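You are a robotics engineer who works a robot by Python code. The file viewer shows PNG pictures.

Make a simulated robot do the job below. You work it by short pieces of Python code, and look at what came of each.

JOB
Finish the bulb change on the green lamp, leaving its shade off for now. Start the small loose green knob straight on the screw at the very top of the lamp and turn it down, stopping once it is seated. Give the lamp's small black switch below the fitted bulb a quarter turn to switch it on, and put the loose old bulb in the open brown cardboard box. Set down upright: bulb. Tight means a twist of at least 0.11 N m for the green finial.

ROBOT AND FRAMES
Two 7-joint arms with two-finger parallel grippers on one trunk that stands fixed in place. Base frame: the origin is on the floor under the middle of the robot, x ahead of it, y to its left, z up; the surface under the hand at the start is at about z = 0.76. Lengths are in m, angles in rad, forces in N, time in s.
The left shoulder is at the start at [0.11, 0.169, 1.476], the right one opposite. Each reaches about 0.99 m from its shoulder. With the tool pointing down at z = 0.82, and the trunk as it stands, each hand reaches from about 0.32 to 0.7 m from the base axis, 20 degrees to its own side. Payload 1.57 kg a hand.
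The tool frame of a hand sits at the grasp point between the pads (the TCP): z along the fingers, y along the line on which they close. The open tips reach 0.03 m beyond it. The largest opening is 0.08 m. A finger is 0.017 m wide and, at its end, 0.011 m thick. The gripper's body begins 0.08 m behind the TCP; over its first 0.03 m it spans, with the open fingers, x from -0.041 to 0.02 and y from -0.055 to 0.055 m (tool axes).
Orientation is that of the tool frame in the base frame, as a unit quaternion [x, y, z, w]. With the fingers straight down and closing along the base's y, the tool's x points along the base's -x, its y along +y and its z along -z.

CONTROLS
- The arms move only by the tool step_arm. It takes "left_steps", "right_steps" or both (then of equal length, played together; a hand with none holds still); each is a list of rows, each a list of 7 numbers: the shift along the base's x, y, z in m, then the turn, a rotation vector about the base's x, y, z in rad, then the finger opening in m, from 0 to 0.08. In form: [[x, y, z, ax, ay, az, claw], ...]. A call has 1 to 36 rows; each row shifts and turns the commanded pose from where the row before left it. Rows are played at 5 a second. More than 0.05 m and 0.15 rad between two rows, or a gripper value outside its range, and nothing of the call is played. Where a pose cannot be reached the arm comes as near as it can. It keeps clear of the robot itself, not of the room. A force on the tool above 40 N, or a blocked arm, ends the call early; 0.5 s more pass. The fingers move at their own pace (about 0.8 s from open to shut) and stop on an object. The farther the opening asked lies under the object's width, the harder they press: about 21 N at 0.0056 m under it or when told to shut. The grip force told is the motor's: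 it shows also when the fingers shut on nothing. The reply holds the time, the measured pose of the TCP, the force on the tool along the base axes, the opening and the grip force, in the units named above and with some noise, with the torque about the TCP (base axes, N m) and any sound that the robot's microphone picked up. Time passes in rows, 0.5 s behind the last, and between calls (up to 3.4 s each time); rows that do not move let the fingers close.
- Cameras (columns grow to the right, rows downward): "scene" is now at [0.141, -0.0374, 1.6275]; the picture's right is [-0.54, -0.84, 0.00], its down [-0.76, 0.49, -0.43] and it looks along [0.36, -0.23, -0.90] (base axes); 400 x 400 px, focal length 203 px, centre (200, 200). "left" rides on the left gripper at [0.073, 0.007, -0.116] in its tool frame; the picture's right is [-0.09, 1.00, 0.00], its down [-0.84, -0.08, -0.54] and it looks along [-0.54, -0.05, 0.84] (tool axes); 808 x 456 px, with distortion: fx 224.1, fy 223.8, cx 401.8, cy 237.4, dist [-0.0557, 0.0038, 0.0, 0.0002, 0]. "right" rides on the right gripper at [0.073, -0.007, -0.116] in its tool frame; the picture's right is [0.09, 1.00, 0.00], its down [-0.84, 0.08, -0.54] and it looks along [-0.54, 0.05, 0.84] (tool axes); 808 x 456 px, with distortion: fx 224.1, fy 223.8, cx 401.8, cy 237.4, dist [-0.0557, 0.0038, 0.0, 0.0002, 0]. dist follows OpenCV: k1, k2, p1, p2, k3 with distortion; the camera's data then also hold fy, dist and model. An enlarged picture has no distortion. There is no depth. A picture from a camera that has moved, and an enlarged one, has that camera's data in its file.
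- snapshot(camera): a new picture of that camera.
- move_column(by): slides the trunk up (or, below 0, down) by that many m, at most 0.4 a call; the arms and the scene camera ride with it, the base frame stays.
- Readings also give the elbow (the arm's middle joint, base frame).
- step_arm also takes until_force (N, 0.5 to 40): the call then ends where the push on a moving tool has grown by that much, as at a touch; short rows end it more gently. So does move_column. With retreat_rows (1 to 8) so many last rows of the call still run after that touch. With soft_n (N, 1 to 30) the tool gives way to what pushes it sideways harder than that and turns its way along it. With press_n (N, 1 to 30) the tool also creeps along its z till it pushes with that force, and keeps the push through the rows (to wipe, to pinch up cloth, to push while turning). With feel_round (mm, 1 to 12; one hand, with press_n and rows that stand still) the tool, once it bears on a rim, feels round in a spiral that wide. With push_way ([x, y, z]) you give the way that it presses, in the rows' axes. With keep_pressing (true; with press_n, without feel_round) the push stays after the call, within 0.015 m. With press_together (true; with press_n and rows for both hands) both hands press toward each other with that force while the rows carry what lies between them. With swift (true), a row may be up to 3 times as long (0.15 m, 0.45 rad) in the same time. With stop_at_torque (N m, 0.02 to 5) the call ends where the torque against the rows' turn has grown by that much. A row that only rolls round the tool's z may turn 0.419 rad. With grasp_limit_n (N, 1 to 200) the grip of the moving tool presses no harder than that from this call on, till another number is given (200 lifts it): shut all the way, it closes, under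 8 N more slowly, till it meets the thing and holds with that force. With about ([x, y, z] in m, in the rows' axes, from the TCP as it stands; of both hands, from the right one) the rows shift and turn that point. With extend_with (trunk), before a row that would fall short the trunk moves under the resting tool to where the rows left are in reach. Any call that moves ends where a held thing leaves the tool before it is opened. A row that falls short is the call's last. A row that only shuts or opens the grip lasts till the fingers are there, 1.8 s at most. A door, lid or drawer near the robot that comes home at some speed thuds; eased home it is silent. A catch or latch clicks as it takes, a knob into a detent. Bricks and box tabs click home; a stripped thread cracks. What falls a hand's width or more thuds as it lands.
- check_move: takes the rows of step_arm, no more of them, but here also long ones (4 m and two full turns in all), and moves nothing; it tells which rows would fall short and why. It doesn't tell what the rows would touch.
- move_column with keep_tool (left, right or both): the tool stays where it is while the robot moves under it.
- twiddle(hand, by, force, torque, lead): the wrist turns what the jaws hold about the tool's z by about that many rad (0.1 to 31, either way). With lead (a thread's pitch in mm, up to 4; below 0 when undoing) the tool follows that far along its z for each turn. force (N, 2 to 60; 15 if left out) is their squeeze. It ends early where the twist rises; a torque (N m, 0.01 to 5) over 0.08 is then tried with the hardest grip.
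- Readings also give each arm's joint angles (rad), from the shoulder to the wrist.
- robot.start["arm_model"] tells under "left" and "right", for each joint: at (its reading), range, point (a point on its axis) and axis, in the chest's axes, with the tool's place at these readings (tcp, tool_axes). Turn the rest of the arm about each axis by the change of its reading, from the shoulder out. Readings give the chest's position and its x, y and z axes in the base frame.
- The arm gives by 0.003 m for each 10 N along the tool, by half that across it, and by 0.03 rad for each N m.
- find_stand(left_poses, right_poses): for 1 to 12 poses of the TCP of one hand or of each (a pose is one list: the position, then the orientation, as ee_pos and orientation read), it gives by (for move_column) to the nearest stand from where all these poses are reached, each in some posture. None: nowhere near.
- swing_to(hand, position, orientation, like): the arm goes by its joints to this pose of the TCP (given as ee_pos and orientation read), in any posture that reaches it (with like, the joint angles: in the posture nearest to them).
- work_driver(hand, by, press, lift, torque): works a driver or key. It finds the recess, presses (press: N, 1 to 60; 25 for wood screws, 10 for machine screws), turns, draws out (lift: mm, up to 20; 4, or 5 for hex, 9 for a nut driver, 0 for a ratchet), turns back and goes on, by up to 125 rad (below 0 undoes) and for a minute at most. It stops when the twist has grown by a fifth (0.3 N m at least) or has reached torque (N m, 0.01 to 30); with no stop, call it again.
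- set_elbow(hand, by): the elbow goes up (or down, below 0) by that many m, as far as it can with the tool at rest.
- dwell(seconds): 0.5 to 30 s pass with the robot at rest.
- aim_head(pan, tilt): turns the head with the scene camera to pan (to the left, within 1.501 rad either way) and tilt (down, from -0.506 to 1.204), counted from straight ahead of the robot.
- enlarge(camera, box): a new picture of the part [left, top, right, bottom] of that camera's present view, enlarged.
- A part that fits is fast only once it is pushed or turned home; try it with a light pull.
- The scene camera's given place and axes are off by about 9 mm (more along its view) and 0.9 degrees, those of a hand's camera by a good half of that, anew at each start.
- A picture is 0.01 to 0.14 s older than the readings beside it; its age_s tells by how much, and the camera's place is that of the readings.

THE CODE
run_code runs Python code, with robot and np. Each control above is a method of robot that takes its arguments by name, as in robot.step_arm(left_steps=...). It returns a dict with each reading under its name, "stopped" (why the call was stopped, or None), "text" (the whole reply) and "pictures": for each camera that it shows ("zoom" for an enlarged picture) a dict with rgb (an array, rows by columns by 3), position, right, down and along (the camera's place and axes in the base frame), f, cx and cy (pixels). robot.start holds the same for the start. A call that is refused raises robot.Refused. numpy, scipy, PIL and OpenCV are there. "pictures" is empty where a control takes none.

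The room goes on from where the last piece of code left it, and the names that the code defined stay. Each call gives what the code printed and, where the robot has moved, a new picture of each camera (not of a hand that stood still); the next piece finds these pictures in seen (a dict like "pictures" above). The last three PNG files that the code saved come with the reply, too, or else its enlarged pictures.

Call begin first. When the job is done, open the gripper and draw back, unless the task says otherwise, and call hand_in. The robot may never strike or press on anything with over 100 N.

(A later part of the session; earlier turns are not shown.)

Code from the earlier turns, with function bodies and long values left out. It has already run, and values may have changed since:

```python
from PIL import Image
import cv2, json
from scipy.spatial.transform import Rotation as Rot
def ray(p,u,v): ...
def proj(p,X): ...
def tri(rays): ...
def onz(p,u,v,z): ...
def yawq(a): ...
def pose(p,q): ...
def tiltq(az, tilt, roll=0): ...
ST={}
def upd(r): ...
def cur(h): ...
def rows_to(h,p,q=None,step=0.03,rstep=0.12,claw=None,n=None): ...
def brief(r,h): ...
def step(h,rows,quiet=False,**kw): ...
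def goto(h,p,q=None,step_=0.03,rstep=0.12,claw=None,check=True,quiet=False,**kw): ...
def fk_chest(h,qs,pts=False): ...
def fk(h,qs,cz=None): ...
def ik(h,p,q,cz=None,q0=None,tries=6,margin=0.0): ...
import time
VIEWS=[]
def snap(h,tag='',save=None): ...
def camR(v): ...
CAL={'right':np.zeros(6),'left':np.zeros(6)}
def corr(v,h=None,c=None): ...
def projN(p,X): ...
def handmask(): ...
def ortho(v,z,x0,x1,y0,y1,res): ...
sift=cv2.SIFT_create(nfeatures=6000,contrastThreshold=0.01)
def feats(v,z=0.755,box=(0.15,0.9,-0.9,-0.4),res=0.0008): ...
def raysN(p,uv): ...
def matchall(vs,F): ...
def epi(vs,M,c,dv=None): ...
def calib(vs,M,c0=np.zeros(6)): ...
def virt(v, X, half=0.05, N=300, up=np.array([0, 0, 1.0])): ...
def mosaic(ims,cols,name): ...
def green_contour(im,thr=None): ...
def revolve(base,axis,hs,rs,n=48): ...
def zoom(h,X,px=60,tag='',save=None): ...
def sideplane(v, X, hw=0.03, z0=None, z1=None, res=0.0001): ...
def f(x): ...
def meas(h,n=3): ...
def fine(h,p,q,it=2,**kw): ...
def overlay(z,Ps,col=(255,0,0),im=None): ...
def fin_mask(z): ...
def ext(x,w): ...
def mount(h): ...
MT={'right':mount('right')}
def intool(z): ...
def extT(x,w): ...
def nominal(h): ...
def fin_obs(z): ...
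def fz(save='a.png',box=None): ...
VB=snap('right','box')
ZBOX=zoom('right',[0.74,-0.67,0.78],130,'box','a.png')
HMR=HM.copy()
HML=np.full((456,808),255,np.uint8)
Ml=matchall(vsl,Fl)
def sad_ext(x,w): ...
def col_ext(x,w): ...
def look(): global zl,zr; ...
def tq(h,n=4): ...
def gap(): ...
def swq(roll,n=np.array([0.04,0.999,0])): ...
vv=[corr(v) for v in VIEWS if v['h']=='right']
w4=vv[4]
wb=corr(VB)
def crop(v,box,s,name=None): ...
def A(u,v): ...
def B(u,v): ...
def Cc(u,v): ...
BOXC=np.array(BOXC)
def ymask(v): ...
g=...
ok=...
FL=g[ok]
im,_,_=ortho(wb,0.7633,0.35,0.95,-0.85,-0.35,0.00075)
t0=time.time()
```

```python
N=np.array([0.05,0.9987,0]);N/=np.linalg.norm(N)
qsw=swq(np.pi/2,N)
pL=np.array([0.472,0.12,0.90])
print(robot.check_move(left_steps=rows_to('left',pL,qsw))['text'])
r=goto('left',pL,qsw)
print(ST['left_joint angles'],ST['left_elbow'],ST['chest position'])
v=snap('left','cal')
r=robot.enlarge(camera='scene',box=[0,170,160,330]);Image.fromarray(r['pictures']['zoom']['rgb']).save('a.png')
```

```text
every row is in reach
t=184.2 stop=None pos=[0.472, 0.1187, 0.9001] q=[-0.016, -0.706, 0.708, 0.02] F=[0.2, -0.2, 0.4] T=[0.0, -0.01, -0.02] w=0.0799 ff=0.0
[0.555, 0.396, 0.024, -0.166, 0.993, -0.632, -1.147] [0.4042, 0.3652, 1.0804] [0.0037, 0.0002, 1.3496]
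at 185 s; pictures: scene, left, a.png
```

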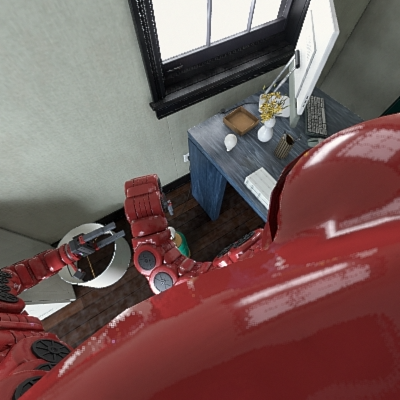

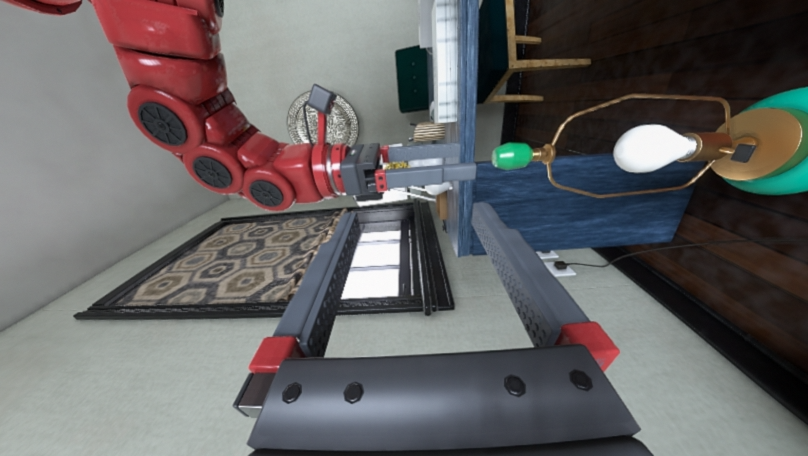

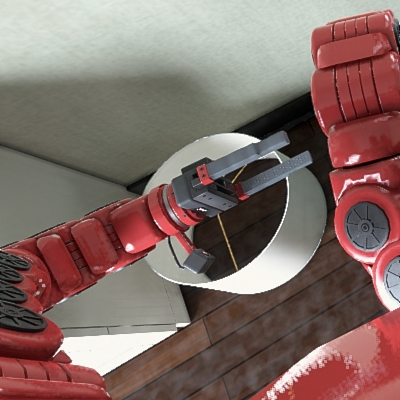

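```python
zg=zoom('left',[0.43,-0.055,0.98],150,'grip')
w=corr(zg);p,Rt=cur('right')
xs=np.arange(-0.1,0.2,0.0005);zs_=np.arange(-0.35,0.05,0.0005)
P=p+Rt.apply(np.stack([np.tile(xs,len(zs_)),np.zeros(len(xs)*len(zs_)),np.repeat(zs_,len(xs))],1)).reshape(len(zs_),len(xs),3)
uv=projN(corr(v),P)[0].astype(np.float32);im=cv2.remap(v['rgb'],uv[...,0],uv[...,1],cv2.INTER_CUBIC).copy()
for x in np.arange(-0.1,0.2,0.05):X=int((x+0.1)/0.0005);cv2.line(im,(X,0),(X,800),(255,255,0),1);cv2.putText(im,f'{x:.2f}',(X+2,15),0,0.45,(255,255,0),1)
for z in np.arange(-0.3,0.05,0.05):Y=int((z+0.35)/0.0005);cv2.line(im,(0,Y),(600,Y),(255,255,0),1);cv2.putText(im,f'{z:.2f}',(2,Y-2),0,0.45,(255,255,0),1)
Image.fromarray(im).save('a.png')
for cz in (1.0,0.96,0.92):
  for P_ in ([0.735,-0.642,0.828],[0.64,-0.51,0.826],[0.735,-0.642,0.878]):
    for az,t in ((-1.1,1.05),(-1.1,1.25)):
        e,x=ik('right',np.array(P_),tiltq(az,t),cz,np.array([0.9,0.3,0,0.1,0,-0.2,0]),tries=2)
        J=fk('right',x,cz)[2]
        print(cz,P_,az,t,round(e,4),x,'|',J[2],J[3],J[5])
```

```text
1.0 [0.735, -0.642, 0.828] -1.1 1.05 0.0692 [ 0.7252  0.4267 -0.1461  0.1945 -0.5738 -0.3358  0.5366] | [ 0.2329 -0.2347  0.862 ] [ 0.4223 -0.3289  0.9052] [ 0.5671 -0.4546  0.913 ]
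1.0 [0.735, -0.642, 0.828] -1.1 1.25 0.0609 [ 0.6963  0.4074 -0.1505  0.1914 -0.7454 -0.2852  0.6424] | [ 0.2333 -0.2299  0.8562] [ 0.4277 -0.3185  0.8876] [ 0.5681 -0.4492  0.8896]
1.0 [0.64, -0.51, 0.826] -1.1 1.05 0.0 [-0.1791  0.4641  0.3656  0.1231 -0.4719 -0.3507  0.6555] | [ 0.2408 -0.112   0.8733] [ 0.419  -0.2096  0.9463] [ 0.5555 -0.3438  0.9331]
1.0 [0.64, -0.51, 0.826] -1.1 1.25 0.0 [-0.2643  0.4366  0.3746  0.0819 -0.7719 -0.2637  1.0164] | [ 0.2337 -0.1015  0.8648] [ 0.4233 -0.1853  0.9251] [ 0.5475 -0.3282  0.8939]
1.0 [0.735, -0.642, 0.878] -1.1 1.05 0.0721 [ 0.7326  0.4547 -0.1485  0.1944 -0.5483 -0.3541  0.5045] | [ 0.234  -0.2371  0.8706] [ 0.4199 -0.3289  0.9307] [ 0.5648 -0.4526  0.9536]
1.0 [0.735, -0.642, 0.878] -1.1 1.25 0.0613 [ 0.7048  0.4364 -0.154   0.1907 -0.7105 -0.3032  0.5974] | [ 0.2349 -0.2328  0.8649] [ 0.4263 -0.3194  0.9142] [ 0.5679 -0.4479  0.9307]
0.96 [0.735, -0.642, 0.828] -1.1 1.05 0.0712 [ 0.7309  0.4491 -0.1481  0.1944 -0.5538 -0.3507  0.5111] | [ 0.2338 -0.2366  0.8289] [ 0.4205 -0.329   0.8857] [ 0.5655 -0.4531  0.9056]
0.96 [0.735, -0.642, 0.828] -1.1 1.25 0.061 [ 0.7029  0.4307 -0.1535  0.1907 -0.7184 -0.2998  0.607 ] | [ 0.2346 -0.2322  0.8232] [ 0.4268 -0.3192  0.869 ] [ 0.5682 -0.4482  0.8825]
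0.96 [0.64, -0.51, 0.826] -1.1 1.05 0.0 [-0.1606  0.4858  0.3522  0.1452 -0.4771 -0.3886  0.5709] | [ 0.2428 -0.1142  0.8401] [ 0.4168 -0.2116  0.9228] [ 0.5555 -0.3438  0.9331]
0.96 [0.64, -0.51, 0.826] -1.1 1.25 0.0 [-0.2535  0.4749  0.3651  0.0828 -0.78   -0.2804  0.9153] | [ 0.2368 -0.1022  0.8366] [ 0.4194 -0.1868  0.9147] [ 0.5475 -0.3282  0.8939]
0.96 [0.735, -0.642, 0.878] -1.1 1.05 0.0767 [ 0.7398  0.4763 -0.1497  0.1948 -0.5249 -0.3668  0.4778] | [ 0.2344 -0.2388  0.8373] [ 0.4166 -0.3286  0.9103] [ 0.5609 -0.4503  0.9449]
0.96 [0.735, -0.642, 0.878] -1.1 1.25 0.0643 [ 0.7131  0.4591 -0.1555  0.191  -0.6763 -0.3164  0.5576] | [ 0.2355 -0.2348  0.8319] [ 0.4236 -0.3201  0.8949] [ 0.5653 -0.4464  0.9229]
0.92 [0.735, -0.642, 0.828] -1.1 1.05 0.0754 [ 0.7379  0.4709 -0.1495  0.1947 -0.5309 -0.3638  0.4845] | [ 0.2343 -0.2384  0.7956] [ 0.4175 -0.3287  0.8655] [ 0.562  -0.4509  0.8972]
0.92 [0.735, -0.642, 0.828] -1.1 1.25 0.0634 [ 0.7109  0.4535 -0.1552  0.1909 -0.6851 -0.3133  0.5676] | [ 0.2354 -0.2343  0.7902] [ 0.4244 -0.3199  0.8498] [ 0.5661 -0.4468  0.8749]
0.92 [0.64, -0.51, 0.826] -1.1 1.05 0.0 [-0.0931  0.5205  0.2939  0.1437 -0.5467 -0.4111  0.5365] | [ 0.2468 -0.1233  0.811 ] [ 0.4162 -0.214   0.9094] [ 0.5555 -0.3438  0.9331]
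0.92 [0.64, -0.51, 0.826] -1.1 1.25 0.0 [-0.2278  0.5081  0.3442  0.0912 -0.781  -0.3041  0.8099] | [ 0.2394 -0.1053  0.8071] [ 0.4152 -0.1893  0.9   ] [ 0.5475 -0.3282  0.8939]
0.92 [0.735, -0.642, 0.878] -1.1 1.05 0.0834 [ 0.7481  0.4971 -0.1502  0.1954 -0.5    -0.3775  0.4514] | [ 0.2343 -0.2403  0.8038] [ 0.4122 -0.3281  0.8889] [ 0.5553 -0.4475  0.9348]
0.92 [0.735, -0.642, 0.878] -1.1 1.25 0.0695 [ 0.7227  0.4811 -0.1562  0.1918 -0.6394 -0.328   0.5174] | [ 0.2357 -0.2368  0.7988] [ 0.4196 -0.3205  0.8747] [ 0.5607 -0.4445  0.9141]
at 185 s; pictures: a.png
```

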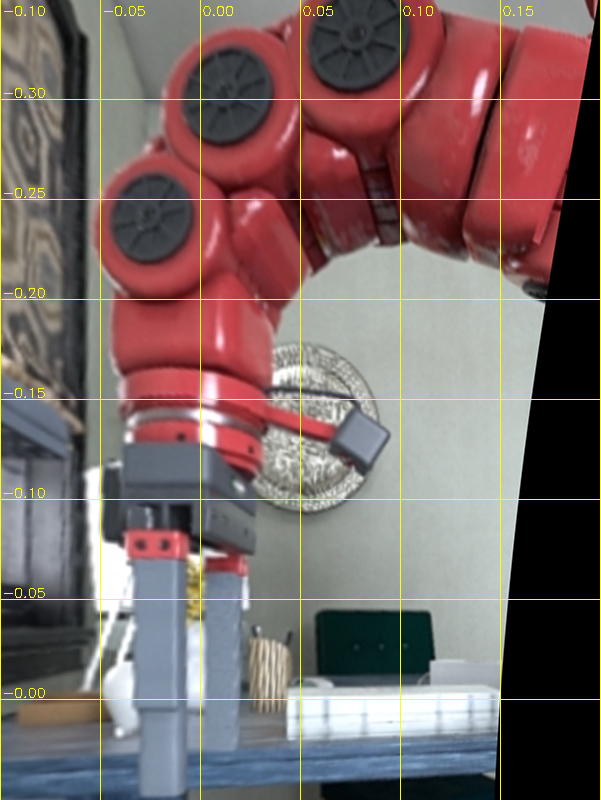

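```python
r=goto('right',[0.49,-0.17,0.91],tiltq(-0.4,0.3))
if r is not None:
    r=goto('right',[0.60,-0.38,0.95],tiltq(-0.75,1.0))
print(ST['right_joint angles'],ST['right_elbow'],ST['chest position'])
```

```text
t=186.3 stop=None pos=[0.4906, -0.1685, 0.9084] q=[0.197, 0.969, -0.027, 0.146] F=[0.6, -0.3, -0.2] T=[0.02, -0.01, 0.02] w=0.0702 ff=0.0
t=188.7 stop=None pos=[0.5993, -0.3816, 0.9496] q=[0.318, 0.818, -0.18, 0.444] F=[0.1, -0.3, 0.1] T=[-0.01, -0.01, 0.01] w=0.0702 ff=0.1
[0.44, 0.024, -0.466, 0.492, -0.976, -0.291, -0.035] [0.3079, -0.1011, 1.0488] [0.0035, 0.0008, 1.3481]
at 189 s; pictures: scene, right
```

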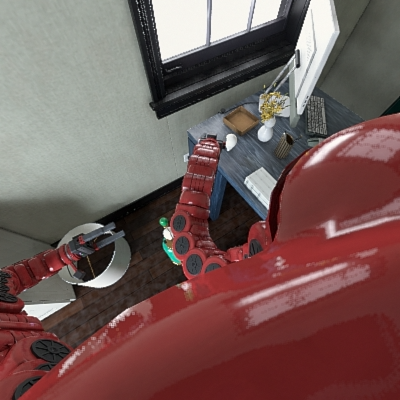

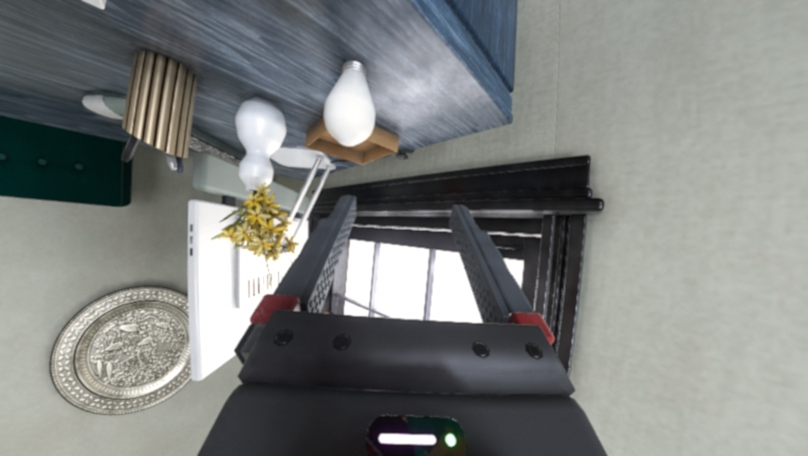

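```python
VP=snap('right','park')
for k in range(2):
    r=upd(robot.move_column(by=-0.1,keep_tool='right'))
    print(r['stopped'],ST['chest position'],'elbow',ST['right_elbow'],ST['right_joint angles'],'R',ST['right_ee_pos'],'L',ST['left_ee_pos'])
    if r['stopped'] or ST['right_elbow'][2]<0.93:break
    snap('left','cal')
```

```text
None [0.0044, 0.0014, 1.2488] elbow [0.3397, -0.1028, 0.9993] [0.251, 0.094, -0.459, 0.567, -1.07, -0.403, -0.168] R [0.5996, -0.3807, 0.9503] L [0.4723, 0.1192, 0.8008]
None [0.0031, 0.0007, 1.1525] elbow [0.3759, -0.1092, 0.9575] [0.147, 0.187, -0.384, 0.599, -1.161, -0.52, -0.267] R [0.6, -0.3798, 0.9503] L [0.4715, 0.1193, 0.7006]
at 194 s; pictures: scene, left
```

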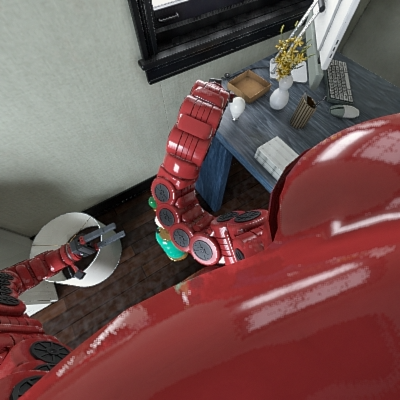

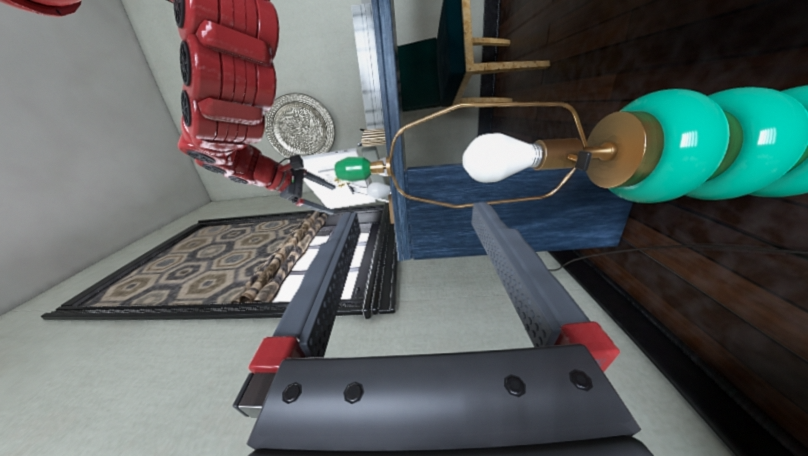

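```python
r=goto('right',[0.66,-0.45,1.0],tiltq(-0.7,1.1))
print('elbow',ST['right_elbow'],ST['right_joint angles'])
r=upd(robot.set_elbow(hand='right',by=0.08));print(r['text'].split('head pan')[1])
print('elbow',ST['right_elbow'],ST['right_joint angles'],ST['right_ee_pos'],ST['chest position'])
```

```text
t=195.9 stop=None pos=[0.6603, -0.4495, 0.9978] q=[0.294, 0.802, -0.179, 0.488] F=[0.4, 0.5, 0.6] T=[0.0, 0.04, 0.03] w=0.0702 ff=0.0
elbow [0.4123, -0.1841, 0.9823] [0.496, 0.237, -0.431, 0.51, -0.958, -0.485, -0.239]
, tilt: [-0.571, 1.127]
elbow [0.4049, -0.1676, 1.0038] [0.618, 0.225, -0.6, 0.485, -1.154, -0.428, -0.297] [0.6612, -0.4509, 0.9976] [0.0031, 0.0004, 1.1526]
at 197 s; pictures: scene, right
```

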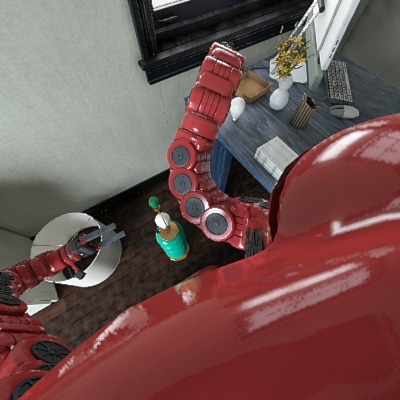

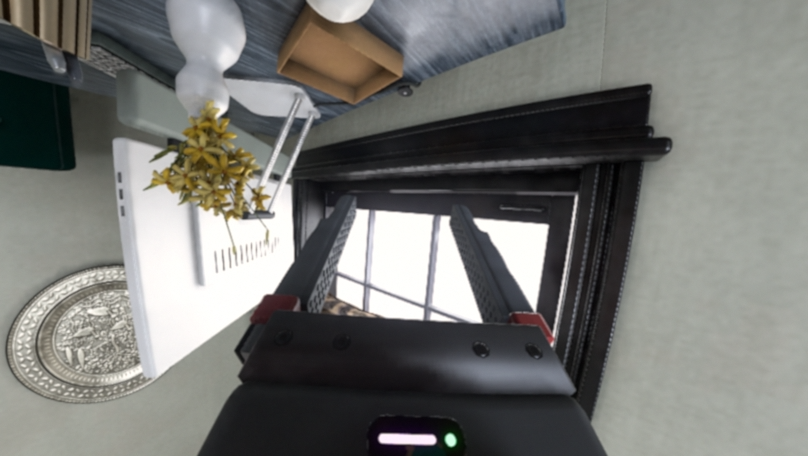

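```python
VP2=snap('right','park')
for k in range(3):
    r=upd(robot.move_column(by=-0.06,keep_tool='right'))
    el=np.array(ST['right_elbow'])
    print(r['stopped'],ST['chest position'],'elbow',el,np.linalg.norm(el-[0.461,-0.057,0.8]),ST['right_joint angles'],'R',ST['right_ee_pos'],'L',ST['left_ee_pos'])
    if r['stopped'] or np.linalg.norm(el-[0.461,-0.057,0.8])<0.17:break
    snap('left','cal')
```

```text
None [0.002, 0.0007, 1.0943] elbow [ 0.4162 -0.1817  0.9844] 0.22706935063984307 [0.62, 0.284, -0.586, 0.48, -1.187, -0.483, -0.278] R [0.6615, -0.4505, 0.9974] L [0.4706, 0.1192, 0.6387]
None [0.0039, -0.0005, 1.0356] elbow [ 0.4265 -0.1981  0.9641] 0.2191535306583035 [0.658, 0.347, -0.571, 0.463, -1.175, -0.538, -0.227] R [0.6614, -0.451, 0.9977] L [0.4719, 0.1184, 0.5794]
None [0.0024, 0.0006, 0.9724] elbow [ 0.4304 -0.2233  0.9439] 0.22203436670930016 [0.745, 0.419, -0.555, 0.428, -1.093, -0.597, -0.131] R [0.6614, -0.4508, 0.9971] L [0.4724, 0.1188, 0.5192]
at 204 s; pictures: scene, left
```

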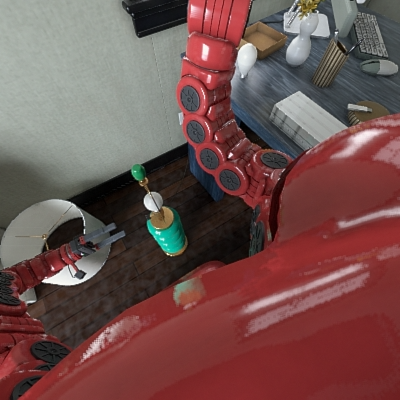

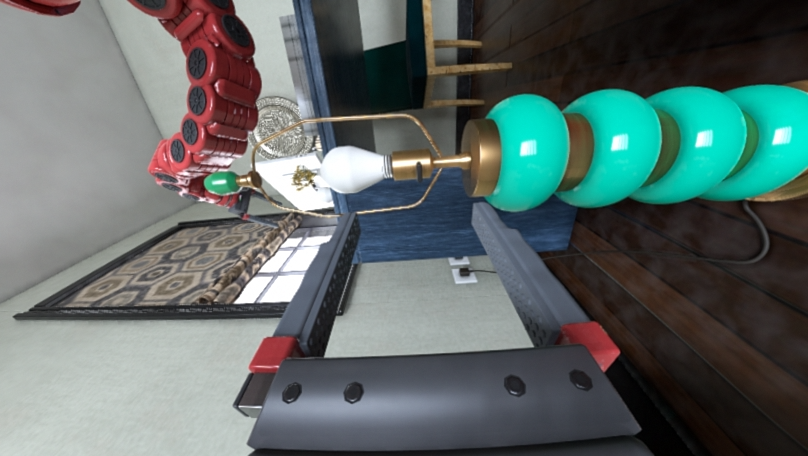

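```python
SW0=np.array([0.4655,-0.012,0.513])
ZSW=[]
for k,ro in enumerate([0.0,np.pi,np.pi/2]):
    r=goto('left',SW0+N*0.085,swq(ro,N)) if k!=1 else (goto('left',SW0+N*0.085,swq(np.pi/2,N)) and goto('left',SW0+N*0.085,swq(ro,N)))
    if r is None:continue
    snap('left','cal');ZSW.append(zoom('left',SW0,67,'sw','abc'[k]+'.png'));print(ST['left_joint angles'],ST['chest position'],ST['right_elbow'])
```

```text
t=207.8 stop=None pos=[0.4688, 0.0736, 0.5106] q=[-0.485, 0.515, -0.487, -0.512] F=[0.6, -0.8, -0.1] T=[-0.03, -0.01, 0.03] w=0.0799 ff=0.1
[0.354, 0.398, 0.086, -0.194, 1.061, -0.613, 0.323] [0.0023, 0.0005, 0.9725] [0.4307, -0.2278, 0.9441]
t=211.6 stop=None pos=[0.4697, 0.0713, 0.5151] q=[-0.019, -0.705, 0.708, 0.017] F=[-1.5, 0.3, 0.1] T=[-0.01, -0.02, 0.08] w=0.0799 ff=0.1
t=215.2 stop=None pos=[0.4699, 0.0732, 0.5139] q=[-0.511, -0.489, 0.513, -0.487] F=[0.1, 0.8, 0.2] T=[0.01, -0.02, 0.02] w=0.0799 ff=0.1
[1.044, 0.33, -0.271, -0.119, 0.899, -0.567, -2.51] [0.0022, 0.0006, 0.9725] [0.4307, -0.2278, 0.9441]
t=219.2 stop=None pos=[0.4716, 0.0737, 0.5127] q=[0.019, 0.708, -0.706, -0.021] F=[0.2, 1.0, 1.0] T=[0.02, 0.03, -0.03] w=0.0799 ff=0.0
[0.576, 0.391, -0.038, -0.185, 1.052, -0.592, -1.183] [0.0023, 0.0005, 0.9725] [0.4307, -0.2278, 0.9441]
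at 220 s; pictures: scene, left, a.png, b.png, c.png
```

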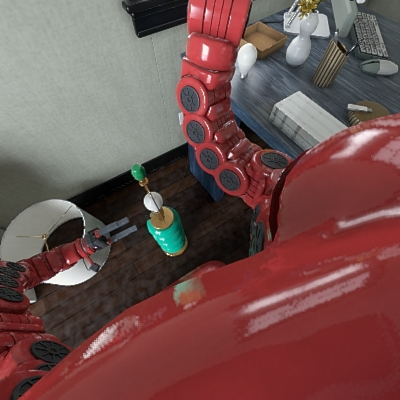

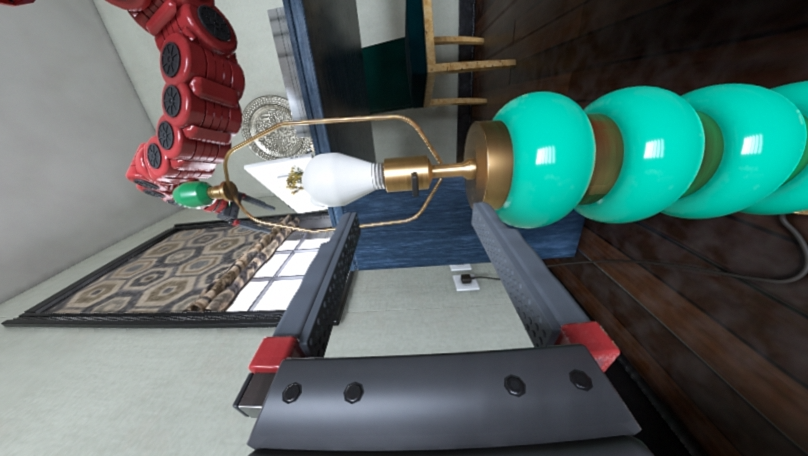

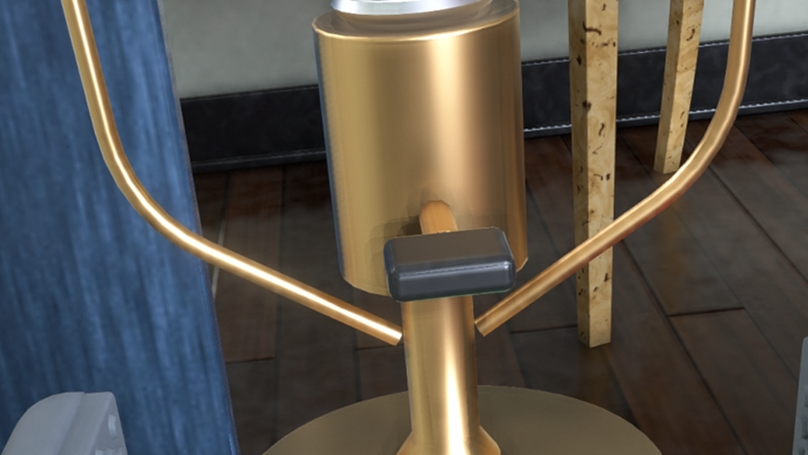

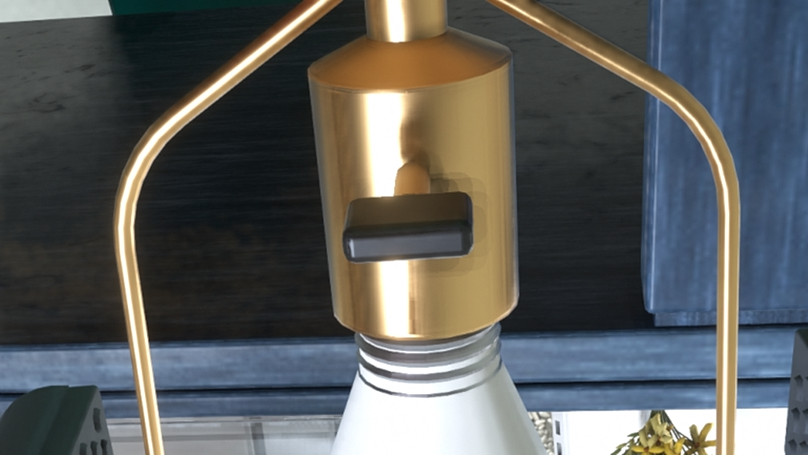

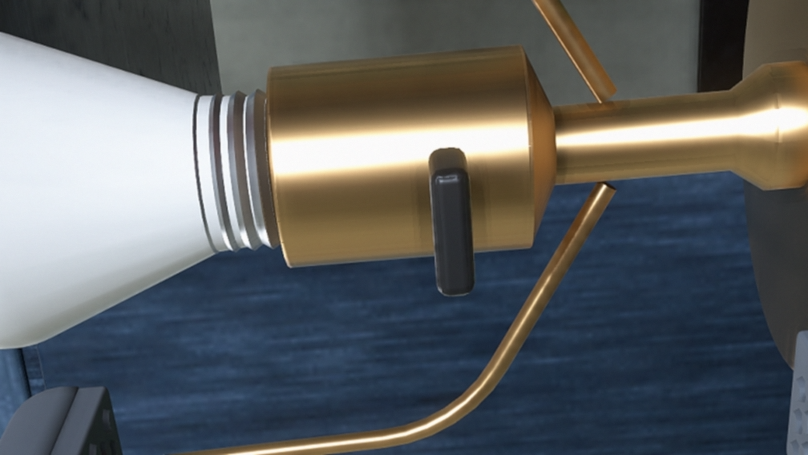

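```python
vsl=[v for v in VIEWS if v['h']=='left'];print(len(vsl))
HM=HML
def feats2(v):
    g=cv2.cvtColor(v['rgb'],cv2.COLOR_RGB2GRAY);m=HML.copy()
    f=v['rgb'].astype(int);red=((f[...,0]>f[...,1]*1.8)&(f[...,0]>60)).astype(np.uint8)
    m[cv2.dilate(red,np.ones((25,25),np.uint8))>0]=0
    k,d=sift.detectAndCompute(g,m);return [(np.array([p.pt for p in k])-0.25,d)]
v2=vsl[4:];F2l=[feats2(v) for v in v2];M2l=matchall(v2,F2l);HM=HMR
M2l=[(i+4,j+4,a[:120],b[:120]) for i,j,a,b in M2l]
cl,dvl=calib(vsl,Ml+M2l,CAL['left']);CAL['left']=cl
zz=[corr(z) for z in ZSW]
END,e=tri([ray(zz[0],454,281),ray(zz[1],407,245),ray(zz[2],454,232)]);print('end',END,e)
ROOT,e=tri([ray(zz[0],435,214),ray(zz[1],413,176)]);print('root',ROOT,e)
ea,e=tri([ray(zz[0],393,287),ray(zz[1],470,241),ray(zz[2],457,294)]);print(ea,e)
eb,e=tri([ray(zz[0],515,275),ray(zz[1],344,249),ray(zz[2],451,171)]);print(eb,e)
d=END-ROOT;print(d/np.linalg.norm(d),(ea-eb)/np.linalg.norm(ea-eb),np.linalg.norm(ea-eb))
hp=tri([ray(zz[0],480,333),ray(zz[2],609,97)]),tri([ray(zz[0],399,339),ray(zz[2],609,187)]);print(hp)
```

```text
13
6 3744 0.0807793279851722 [-0.0075 -0.0044  0.0013 -0.0049 -0.0052 -0.0023]
2.5 3629 0.0770645752328335 [-0.0075 -0.0042  0.0014 -0.0047 -0.0049 -0.0026]
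1.2 3567 0.07535779184546258 [-0.0076 -0.0041  0.0012 -0.0047 -0.0047 -0.0028]
sd [0.0003 0.0009 0.0011 0.0007 0.0009 0.0011]
[[ 0.0001 -0.     -0.0002  0.0003  0.0004  0.0005]
 [ 0.      0.      0.0002  0.0002  0.0001  0.0003]
 [-0.     -0.      0.     -0.0009 -0.0008  0.0004]
 [ 0.0001 -0.      0.      0.0003  0.0013 -0.0003]
 [ 0.     -0.0002  0.0003  0.0001  0.0007  0.0004]
 [-0.     -0.0001  0.0001  0.0005 -0.0006  0.0008]
 [-0.     -0.0003  0.     -0.0006 -0.0006 -0.0004]
 [ 0.     -0.0002  0.0001  0.0001  0.0009 -0.0009]
 [-0.0001  0.0003 -0.0001 -0.0007 -0.0005 -0.0007]
 [ 0.0002  0.0005 -0.0003 -0.0008 -0.0005  0.0005]
 [-0.0001 -0.      0.0001  0.001   0.0003  0.0001]
 [-0.0001 -0.0001  0.0001  0.0006 -0.0006 -0.0008]
 [-0.0001  0.0001 -0.0004 -0.0001 -0.     -0.0001]]
end [ 0.4623 -0.0041  0.5089] [0.0013, 0.0021, 0.0016]
root [ 0.4628 -0.0343  0.5096] [0.0014, 0.0014]
[ 0.4717 -0.0039  0.509 ] [0.0015, 0.0019, 0.0015]
[ 0.4529 -0.0038  0.5089] [0.0014, 0.002, 0.0016]
[-0.0186  0.9996 -0.0219] [ 1.     -0.0026  0.0064] 0.018788194406977005
((array([ 0.4539, -0.051 ,  0.4784]), [0.0008, 0.0008]), (array([ 0.4699, -0.0516,  0.4784]), [0.001, 0.001]))
at 220 s; pictures: none, as the robot has not moved
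```

```python
OBS=[[(0,454,281),(1,407,245),(2,454,232)],[(0,435,214),(1,413,176)],[(0,393,287),(1,470,241),(2,457,294)],[(0,515,275),(1,344,249),(2,451,171)],[(0,480,333),(2,609,97)],[(0,399,339),(2,609,187)]]
def ev(dx):
    c=CAL['left']+np.array([dx,0,0,0,0,0]);zz=[corr(z,c=c) for z in ZSW]
    return [tri([ray(zz[i],u,v) for i,u,v in o]) for o in OBS]
for dx in (0,-0.001,-0.0015,-0.002,-0.0025):
    R_=ev(dx);print(dx,np.mean(np.concatenate([e for _,e in R_])),R_[0][0],R_[1][0])
CAL['left']=CAL['left']+np.array([-0.0017,0,0,0,0,0])
R_=ev(0)
for X,e in R_:print(X,e)
MT['left']=nominal('left');print(MT['left'])
w=intool(ZSW[2])
for uv in [(105,388),(800,331)]:
    o,d=ray(w,*uv);print(o+d*(0.03-o[2])/d[2])
```

```text
0 0.00142 [ 0.4623 -0.0041  0.5089] [ 0.4628 -0.0343  0.5096]
-0.001 0.0005666666666666667 [ 0.4623 -0.0044  0.5093] [ 0.4628 -0.0347  0.5096]
-0.0015 0.0003466666666666666 [ 0.4622 -0.0045  0.5095] [ 0.4628 -0.0348  0.5096]
-0.002 0.0005333333333333334 [ 0.4622 -0.0046  0.5096] [ 0.4628 -0.035   0.5096]
-0.0025 0.0008666666666666666 [ 0.4622 -0.0048  0.5098] [ 0.4628 -0.0351  0.5096]
[ 0.4622 -0.0046  0.5095] [0.0005, 0.0005, 0.0007]
[ 0.4628 -0.0349  0.5096] [0.0003, 0.0003]
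[ 0.4717 -0.0044  0.5096] [0.0003, 0.0004, 0.0005]
[ 0.4529 -0.0043  0.5095] [0.0005, 0.0005, 0.0006]
[ 0.4548 -0.0517  0.4791] [0.0004, 0.0004]
[ 0.4708 -0.0523  0.4792] [0.0001, 0.0001]
raw mount [ 0.0728  0.0074 -0.1156] 13
(array([ 0.0765, -0.0018, -0.1126]), array([[-0.0918, -0.8348, -0.5428],
       [ 0.9958, -0.0744, -0.0541],
       [ 0.0047, -0.5455,  0.8381]]))
[ 0.008  -0.0412  0.03  ]
[0.008  0.0415 0.03  ]
at 220 s; pictures: none, as the robot has not moved
```

```python
N=np.array([-0.003,1,0]);N/=np.linalg.norm(N);END=np.array([0.4623,-0.0046,0.5095]);qsw=swq(np.pi/2,N)
goto('left',END+N*0.045,qsw,step_=0.01,claw=0.024)
fine('left',END+N*0.040,qsw,step_=0.01)
def lz(name='a.png',tip=0.04):
    z=dict(robot.enlarge(camera='left',box=[348,170,482,246])['pictures']['zoom']);z['h']='left'
    w=intool(z);im=z['rgb'].copy()
    Ps=[[x,y,tip] for x in np.linspace(-0.01,0.01,9) for y in (-0.003,0.003)]
    for uv in projN(w,np.array(Ps))[0]:cv2.circle(im,(int(round(uv[0])),int(round(uv[1]))),1,(255,0,0),-1)
    Image.fromarray(im).save(name);return z
z=lz()
```

```text
t=221.1 stop=None pos=[0.461, 0.0409, 0.5098] q=[0.001, -0.707, 0.707, -0.002] F=[-0.2, -0.3, 0.2] T=[0.02, 0.01, 0.02] w=0.0241 ff=0.1
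fine [0.4628 0.0361 0.5099] err [-0.0006 -0.0007 -0.0004] [-0.      0.0014  0.0016] F [-0.15  0.25 -0.3 ]
at 225 s; pictures: scene, left, a.png
```

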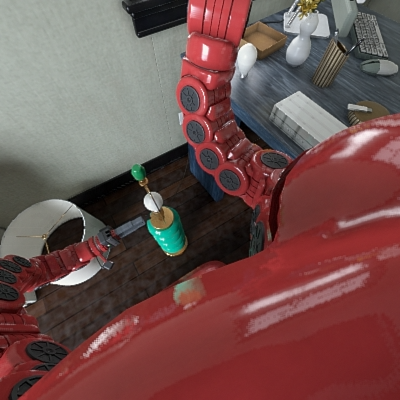

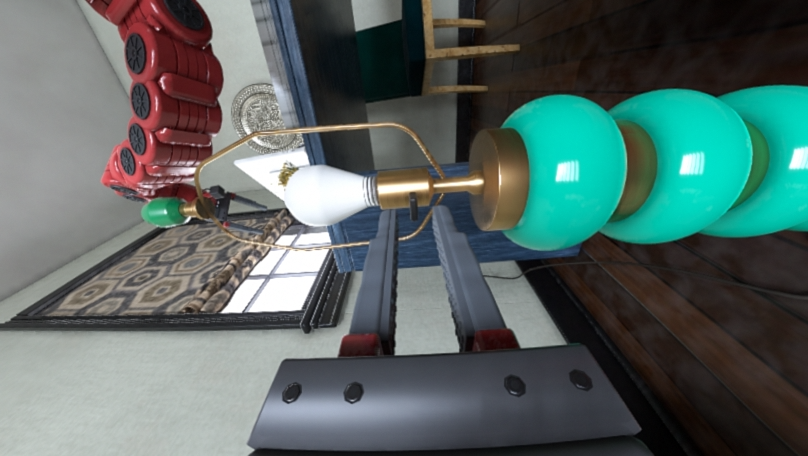

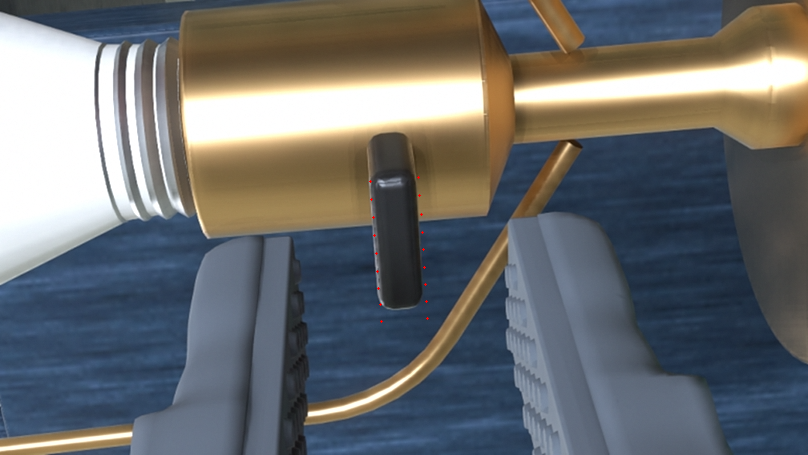

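```python
r=step('left',[[-0.0006/5,-0.005,-0.00005,0,0,0,0.024]]*5,until_force=2.5)
z=lz('a.png',0.015)
r=step('left',[[0,0,0,0,0,0,0.012]]*2,grasp_limit_n=10)
z=lz('b.png',0.015)
```

```text
t=226.7 stop=None pos=[0.4621, 0.0105, 0.5087] q=[0.0, 0.707, -0.707, 0.001] F=[-0.3, -0.5, 0.2] T=[-0.01, 0.02, 0.01] w=0.0241 ff=0.1
t=227.8 stop=None pos=[0.4626, 0.0107, 0.51] q=[-0.003, 0.71, -0.704, -0.001] F=[0.0, -0.4, 0.4] T=[-0.01, 0.03, 0.01] w=0.0116 ff=0.1
at 228 s; pictures: scene, left, a.png, b.png
```

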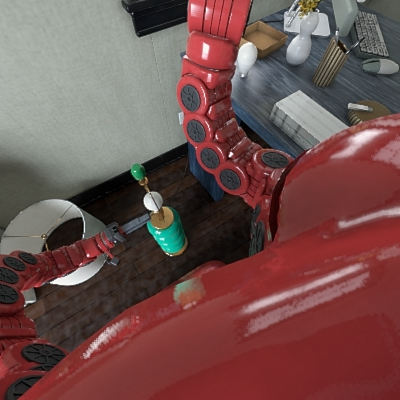

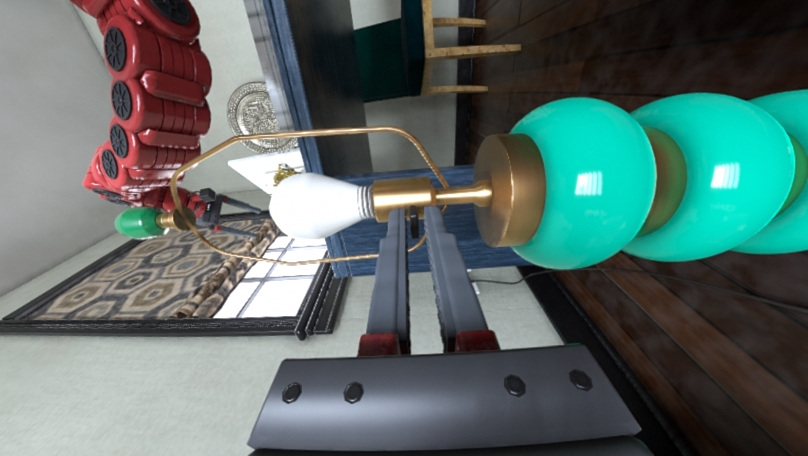

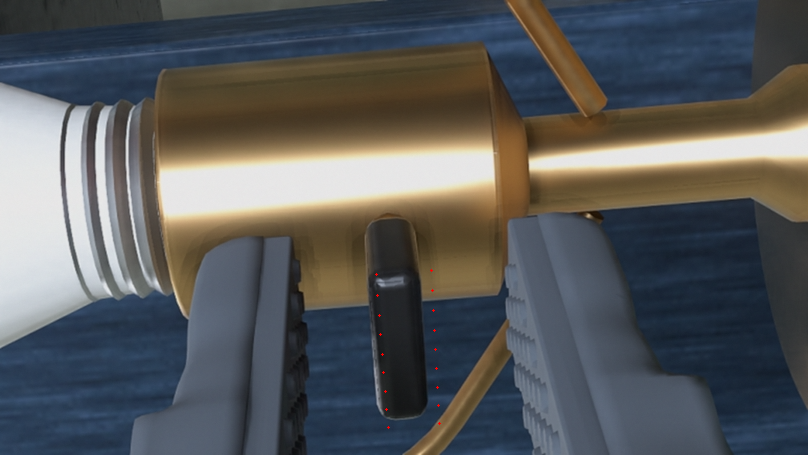

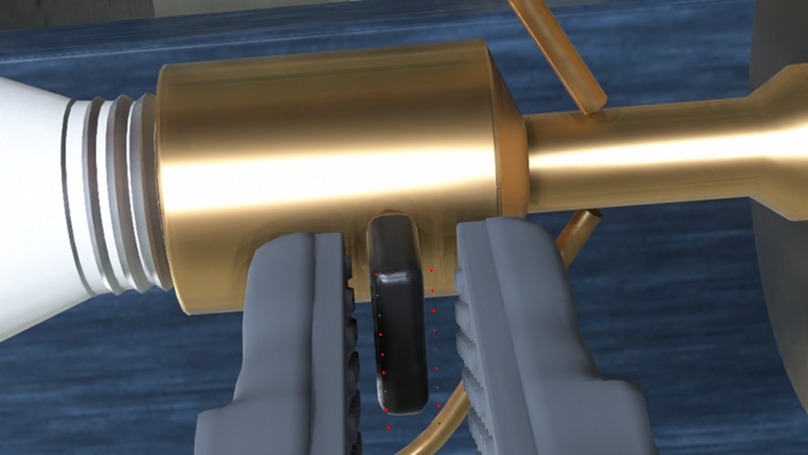

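```python
r=step('left',[[-0.0004,0,0.0008,0,0,0,0.012],[0,0,0,0,0,0,0.012]])
T0=tq('left',4)
r=step('left',[[0,0,0,0,0,0,0.0]]*4,grasp_limit_n=10)
T1=tq('left',4)
z=lz('a.png',0.015)
ax=-N
r=step('left',[[0,0,0,*(ax*0.04),0.0]]*5,stop_at_torque=0.2)
print(r['text'].split('head pan')[1])
T2=tq('left',4)
z=lz('b.png',0.015)
```

```text
t=228.3 stop=None pos=[0.4606, 0.0107, 0.5095] q=[-0.003, 0.708, -0.706, -0.003] F=[0.1, -0.4, -0.7] T=[-0.01, -0.03, 0.01] w=0.0116 ff=0.1
F [-0.125  0.3   -0.025] T [0.005  0.0025 0.01  ] pos [0.4609, 0.012, 0.5097] j7 -1.309
t=231.8 stop=None pos=[0.4604, 0.0124, 0.5096] q=[-0.001, 0.707, -0.707, 0.0] F=[0.4, 2.2, 0.5] T=[-0.04, -0.08, -0.15] w=0.006 ff=10.5
F [-0.725  2.275 -0.05 ] T [-0.015  -0.0475 -0.035 ] pos [0.4604, 0.0123, 0.5096] j7 -1.311
t=235.2 stop=None pos=[0.4604, 0.0122, 0.5093] q=[0.066, 0.705, -0.702, 0.072] F=[2.2, 0.8, -0.4] T=[-0.02, 0.05, 0.15] w=0.006 ff=11.0
, tilt: [-0.571, 1.127]
F [3.   0.1  0.05] T [0.0175 0.02   0.1   ] pos [0.4604, 0.0123, 0.5093] j7 -1.401
at 237 s; pictures: scene, left, a.png, b.png
```

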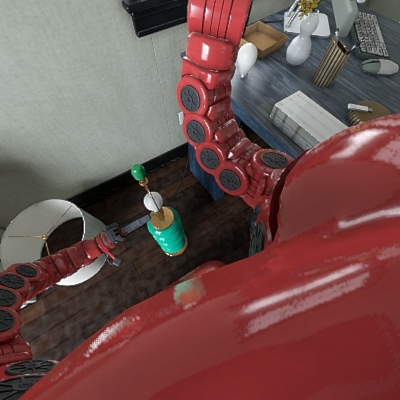

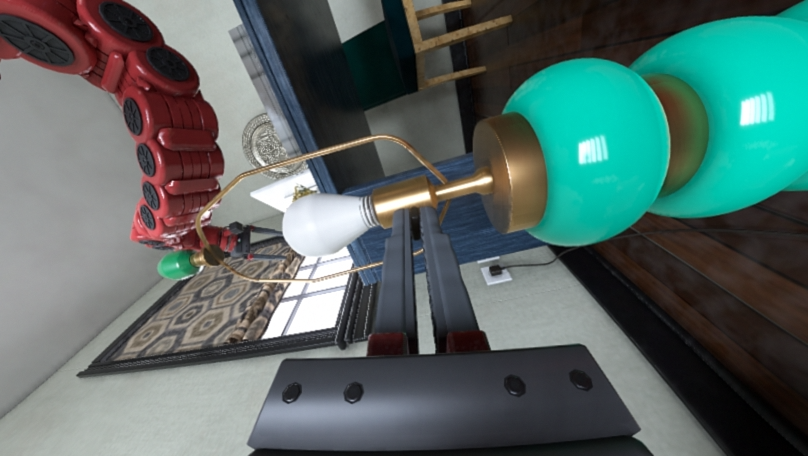

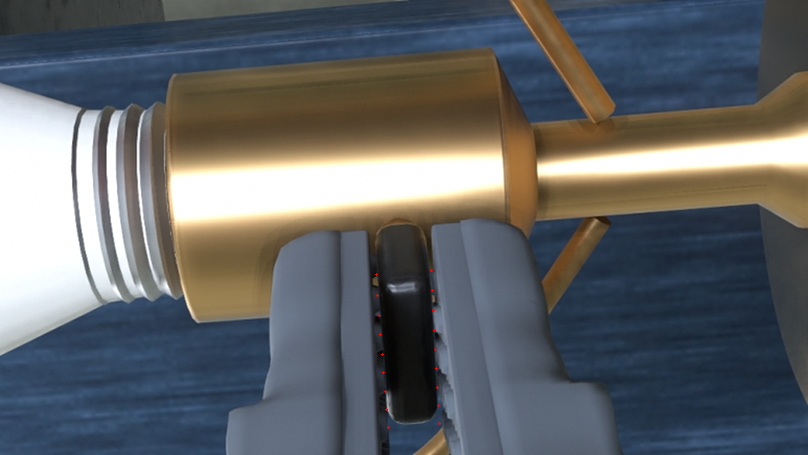

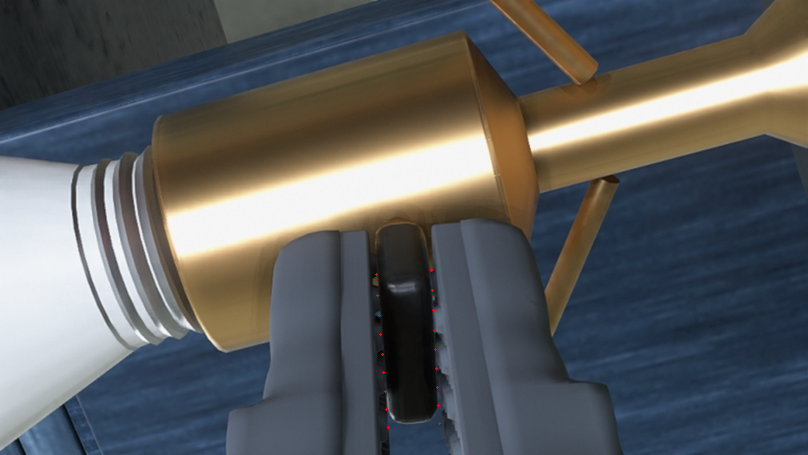

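```python
def roll_now():
    return (Rot.from_quat(qsw).inv()*cur('left')[1]).as_rotvec()
r=step('left',[[0.0006,0,0,0,0,0,0.0],[0,0,0,0,0,0,0]]);tq('left',2)
for k in range(3):
    r=step('left',[[0,0,0,*(ax*0.05),0.0]]*8,stop_at_torque=0.2)
    print(r['text'].split('head pan')[1].split('\n',1)[1:],[ (k_,r[k_]) for k_ in r if 'sound' in k_],roll_now())
    tq('left',2)
    if r['stopped']:break
z=lz('b.png',0.015)
```

```text
t=237.7 stop=None pos=[0.4604, 0.0122, 0.5093] q=[0.067, 0.705, -0.702, 0.07] F=[0.0, 2.5, -0.7] T=[0.01, 0.07, 0.05] w=0.006 ff=11.0
F [-0.45  3.05  0.45] T [0.06  0.045 0.035] pos [0.4605, 0.0122, 0.5093] j7 -1.398
t=240.7 stop=None pos=[0.461, 0.0123, 0.5086] q=[0.207, 0.68, -0.673, 0.206] F=[-1.2, 1.4, -3.8] T=[0.07, 0.03, -0.02] w=0.0061 ff=10.7
[] [] [-0.0092  0.0043  0.5925]
F [-0.65  2.05 -4.6 ] T [ 0.14  -0.01  -0.115] pos [0.461, 0.0123, 0.5086] j7 -1.703
t=243.7 stop=None pos=[0.4611, 0.0122, 0.5081] q=[0.337, 0.625, -0.619, 0.336] F=[1.1, 2.4, -3.3] T=[0.23, 0.01, -0.16] w=0.0061 ff=10.7
['heard: click, click'] [] [-0.0074  0.0042  0.9918]
F [ 0.5  2.1 -4.1] T [ 0.155  0.01  -0.105] pos [0.461, 0.0122, 0.5081] j7 -2.011
t=246.7 stop=None pos=[0.463, 0.0105, 0.5076] q=[0.453, 0.547, -0.539, 0.453] F=[4.9, -1.1, -3.6] T=[0.17, -0.01, -0.03] w=0.006 ff=10.2
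[] [] [-0.0102  0.0025  1.3906]
F [ 3.65 -0.2  -3.15] T [ 0.28  -0.025 -0.035] pos [0.4629, 0.0105, 0.5076] j7 -2.321
at 248 s; pictures: scene, left, b.png
```

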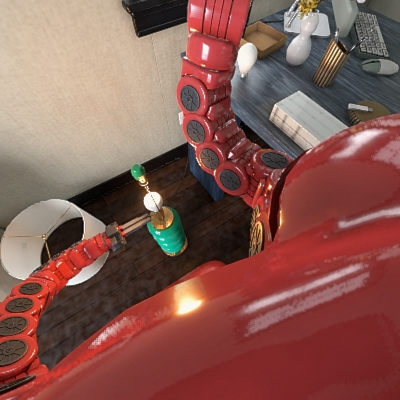

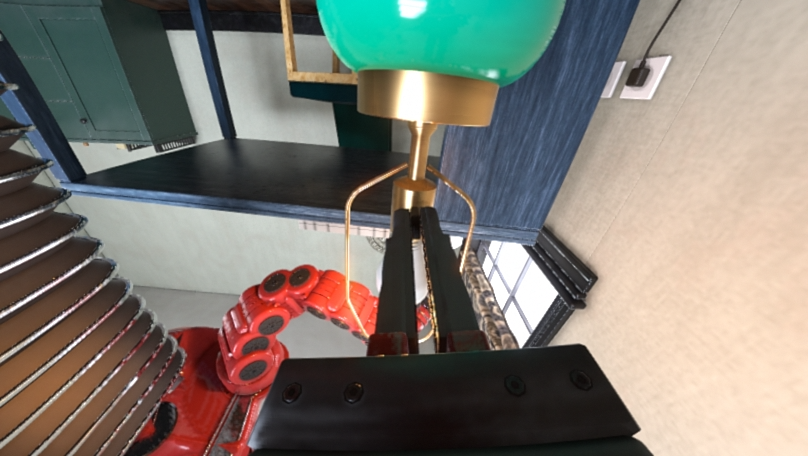

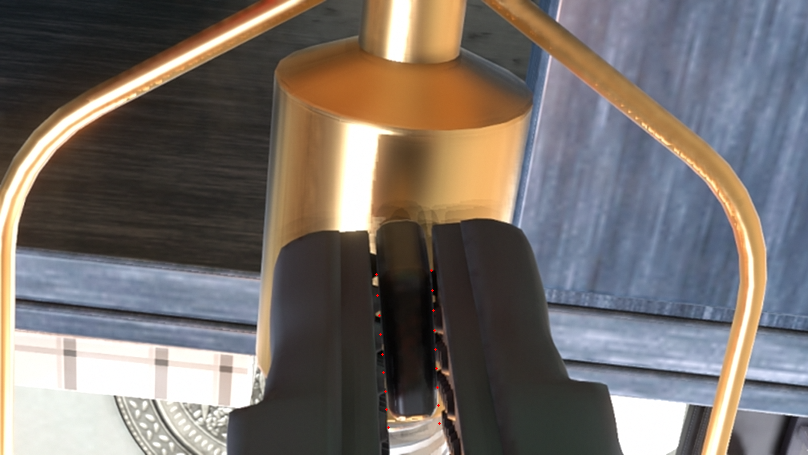

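```python
r=step('left',[[0.0005,0,-0.0004,0,0,0,0.0],[0,0,0,0,0,0,0]]);tq('left',2)
rem=np.pi/2-roll_now()[2]
r=step('left',[[0,0,0,*(ax*rem/6),0.0]]*6,stop_at_torque=0.15)
print(r['text'].split('head pan')[1].split('\n',1)[1:],roll_now());tq('left',2)
r=step('left',[[0,0,0,0,0,0,0.012]]*3+[[0,0,0,0,0,0,0.024]]*2);print(r['text'].split('head pan')[1].split('\n',1)[1:])
z=lz('a.png',0.015)
r=step('left',[[0,0.01,0,0,0,0,0.024]]*7);print(r['text'].split('head pan')[1].split('\n',1)[1:])
zoom('left',END,67,'sw','b.png');
```

```text
t=248.1 stop=None pos=[0.463, 0.0106, 0.5076] q=[0.454, 0.545, -0.54, 0.453] F=[-0.3, 0.6, -3.4] T=[0.16, 0.0, -0.01] w=0.006 ff=10.9
F [ 0.2  2.3 -3.2] T [ 0.175 -0.005 -0.05 ] pos [0.463, 0.0105, 0.5076] j7 -2.318
t=250.6 stop=None pos=[0.4631, 0.0106, 0.5077] q=[0.499, 0.503, -0.497, 0.501] F=[0.5, 2.6, -2.6] T=[0.19, -0.02, 0.06] w=0.006 ff=10.2
[] [-0.0071 -0.0008  1.5708]
F [ 1.3   2.6  -3.25] T [0.27  0.005 0.04 ] pos [0.4628, 0.0106, 0.5077] j7 -2.463
t=253.8 stop=None pos=[0.4626, 0.0107, 0.5075] q=[0.499, 0.504, -0.497, 0.5] F=[-0.8, -0.2, 0.1] T=[0.04, 0.01, -0.04] w=0.0239 ff=0.0
[]
t=255.8 stop=None pos=[0.463, 0.0811, 0.5099] q=[0.498, 0.501, -0.499, 0.502] F=[0.5, 0.7, -0.2] T=[0.0, 0.0, -0.05] w=0.0239 ff=0.1
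[]
at 256 s; pictures: scene, left, a.png, b.png
```

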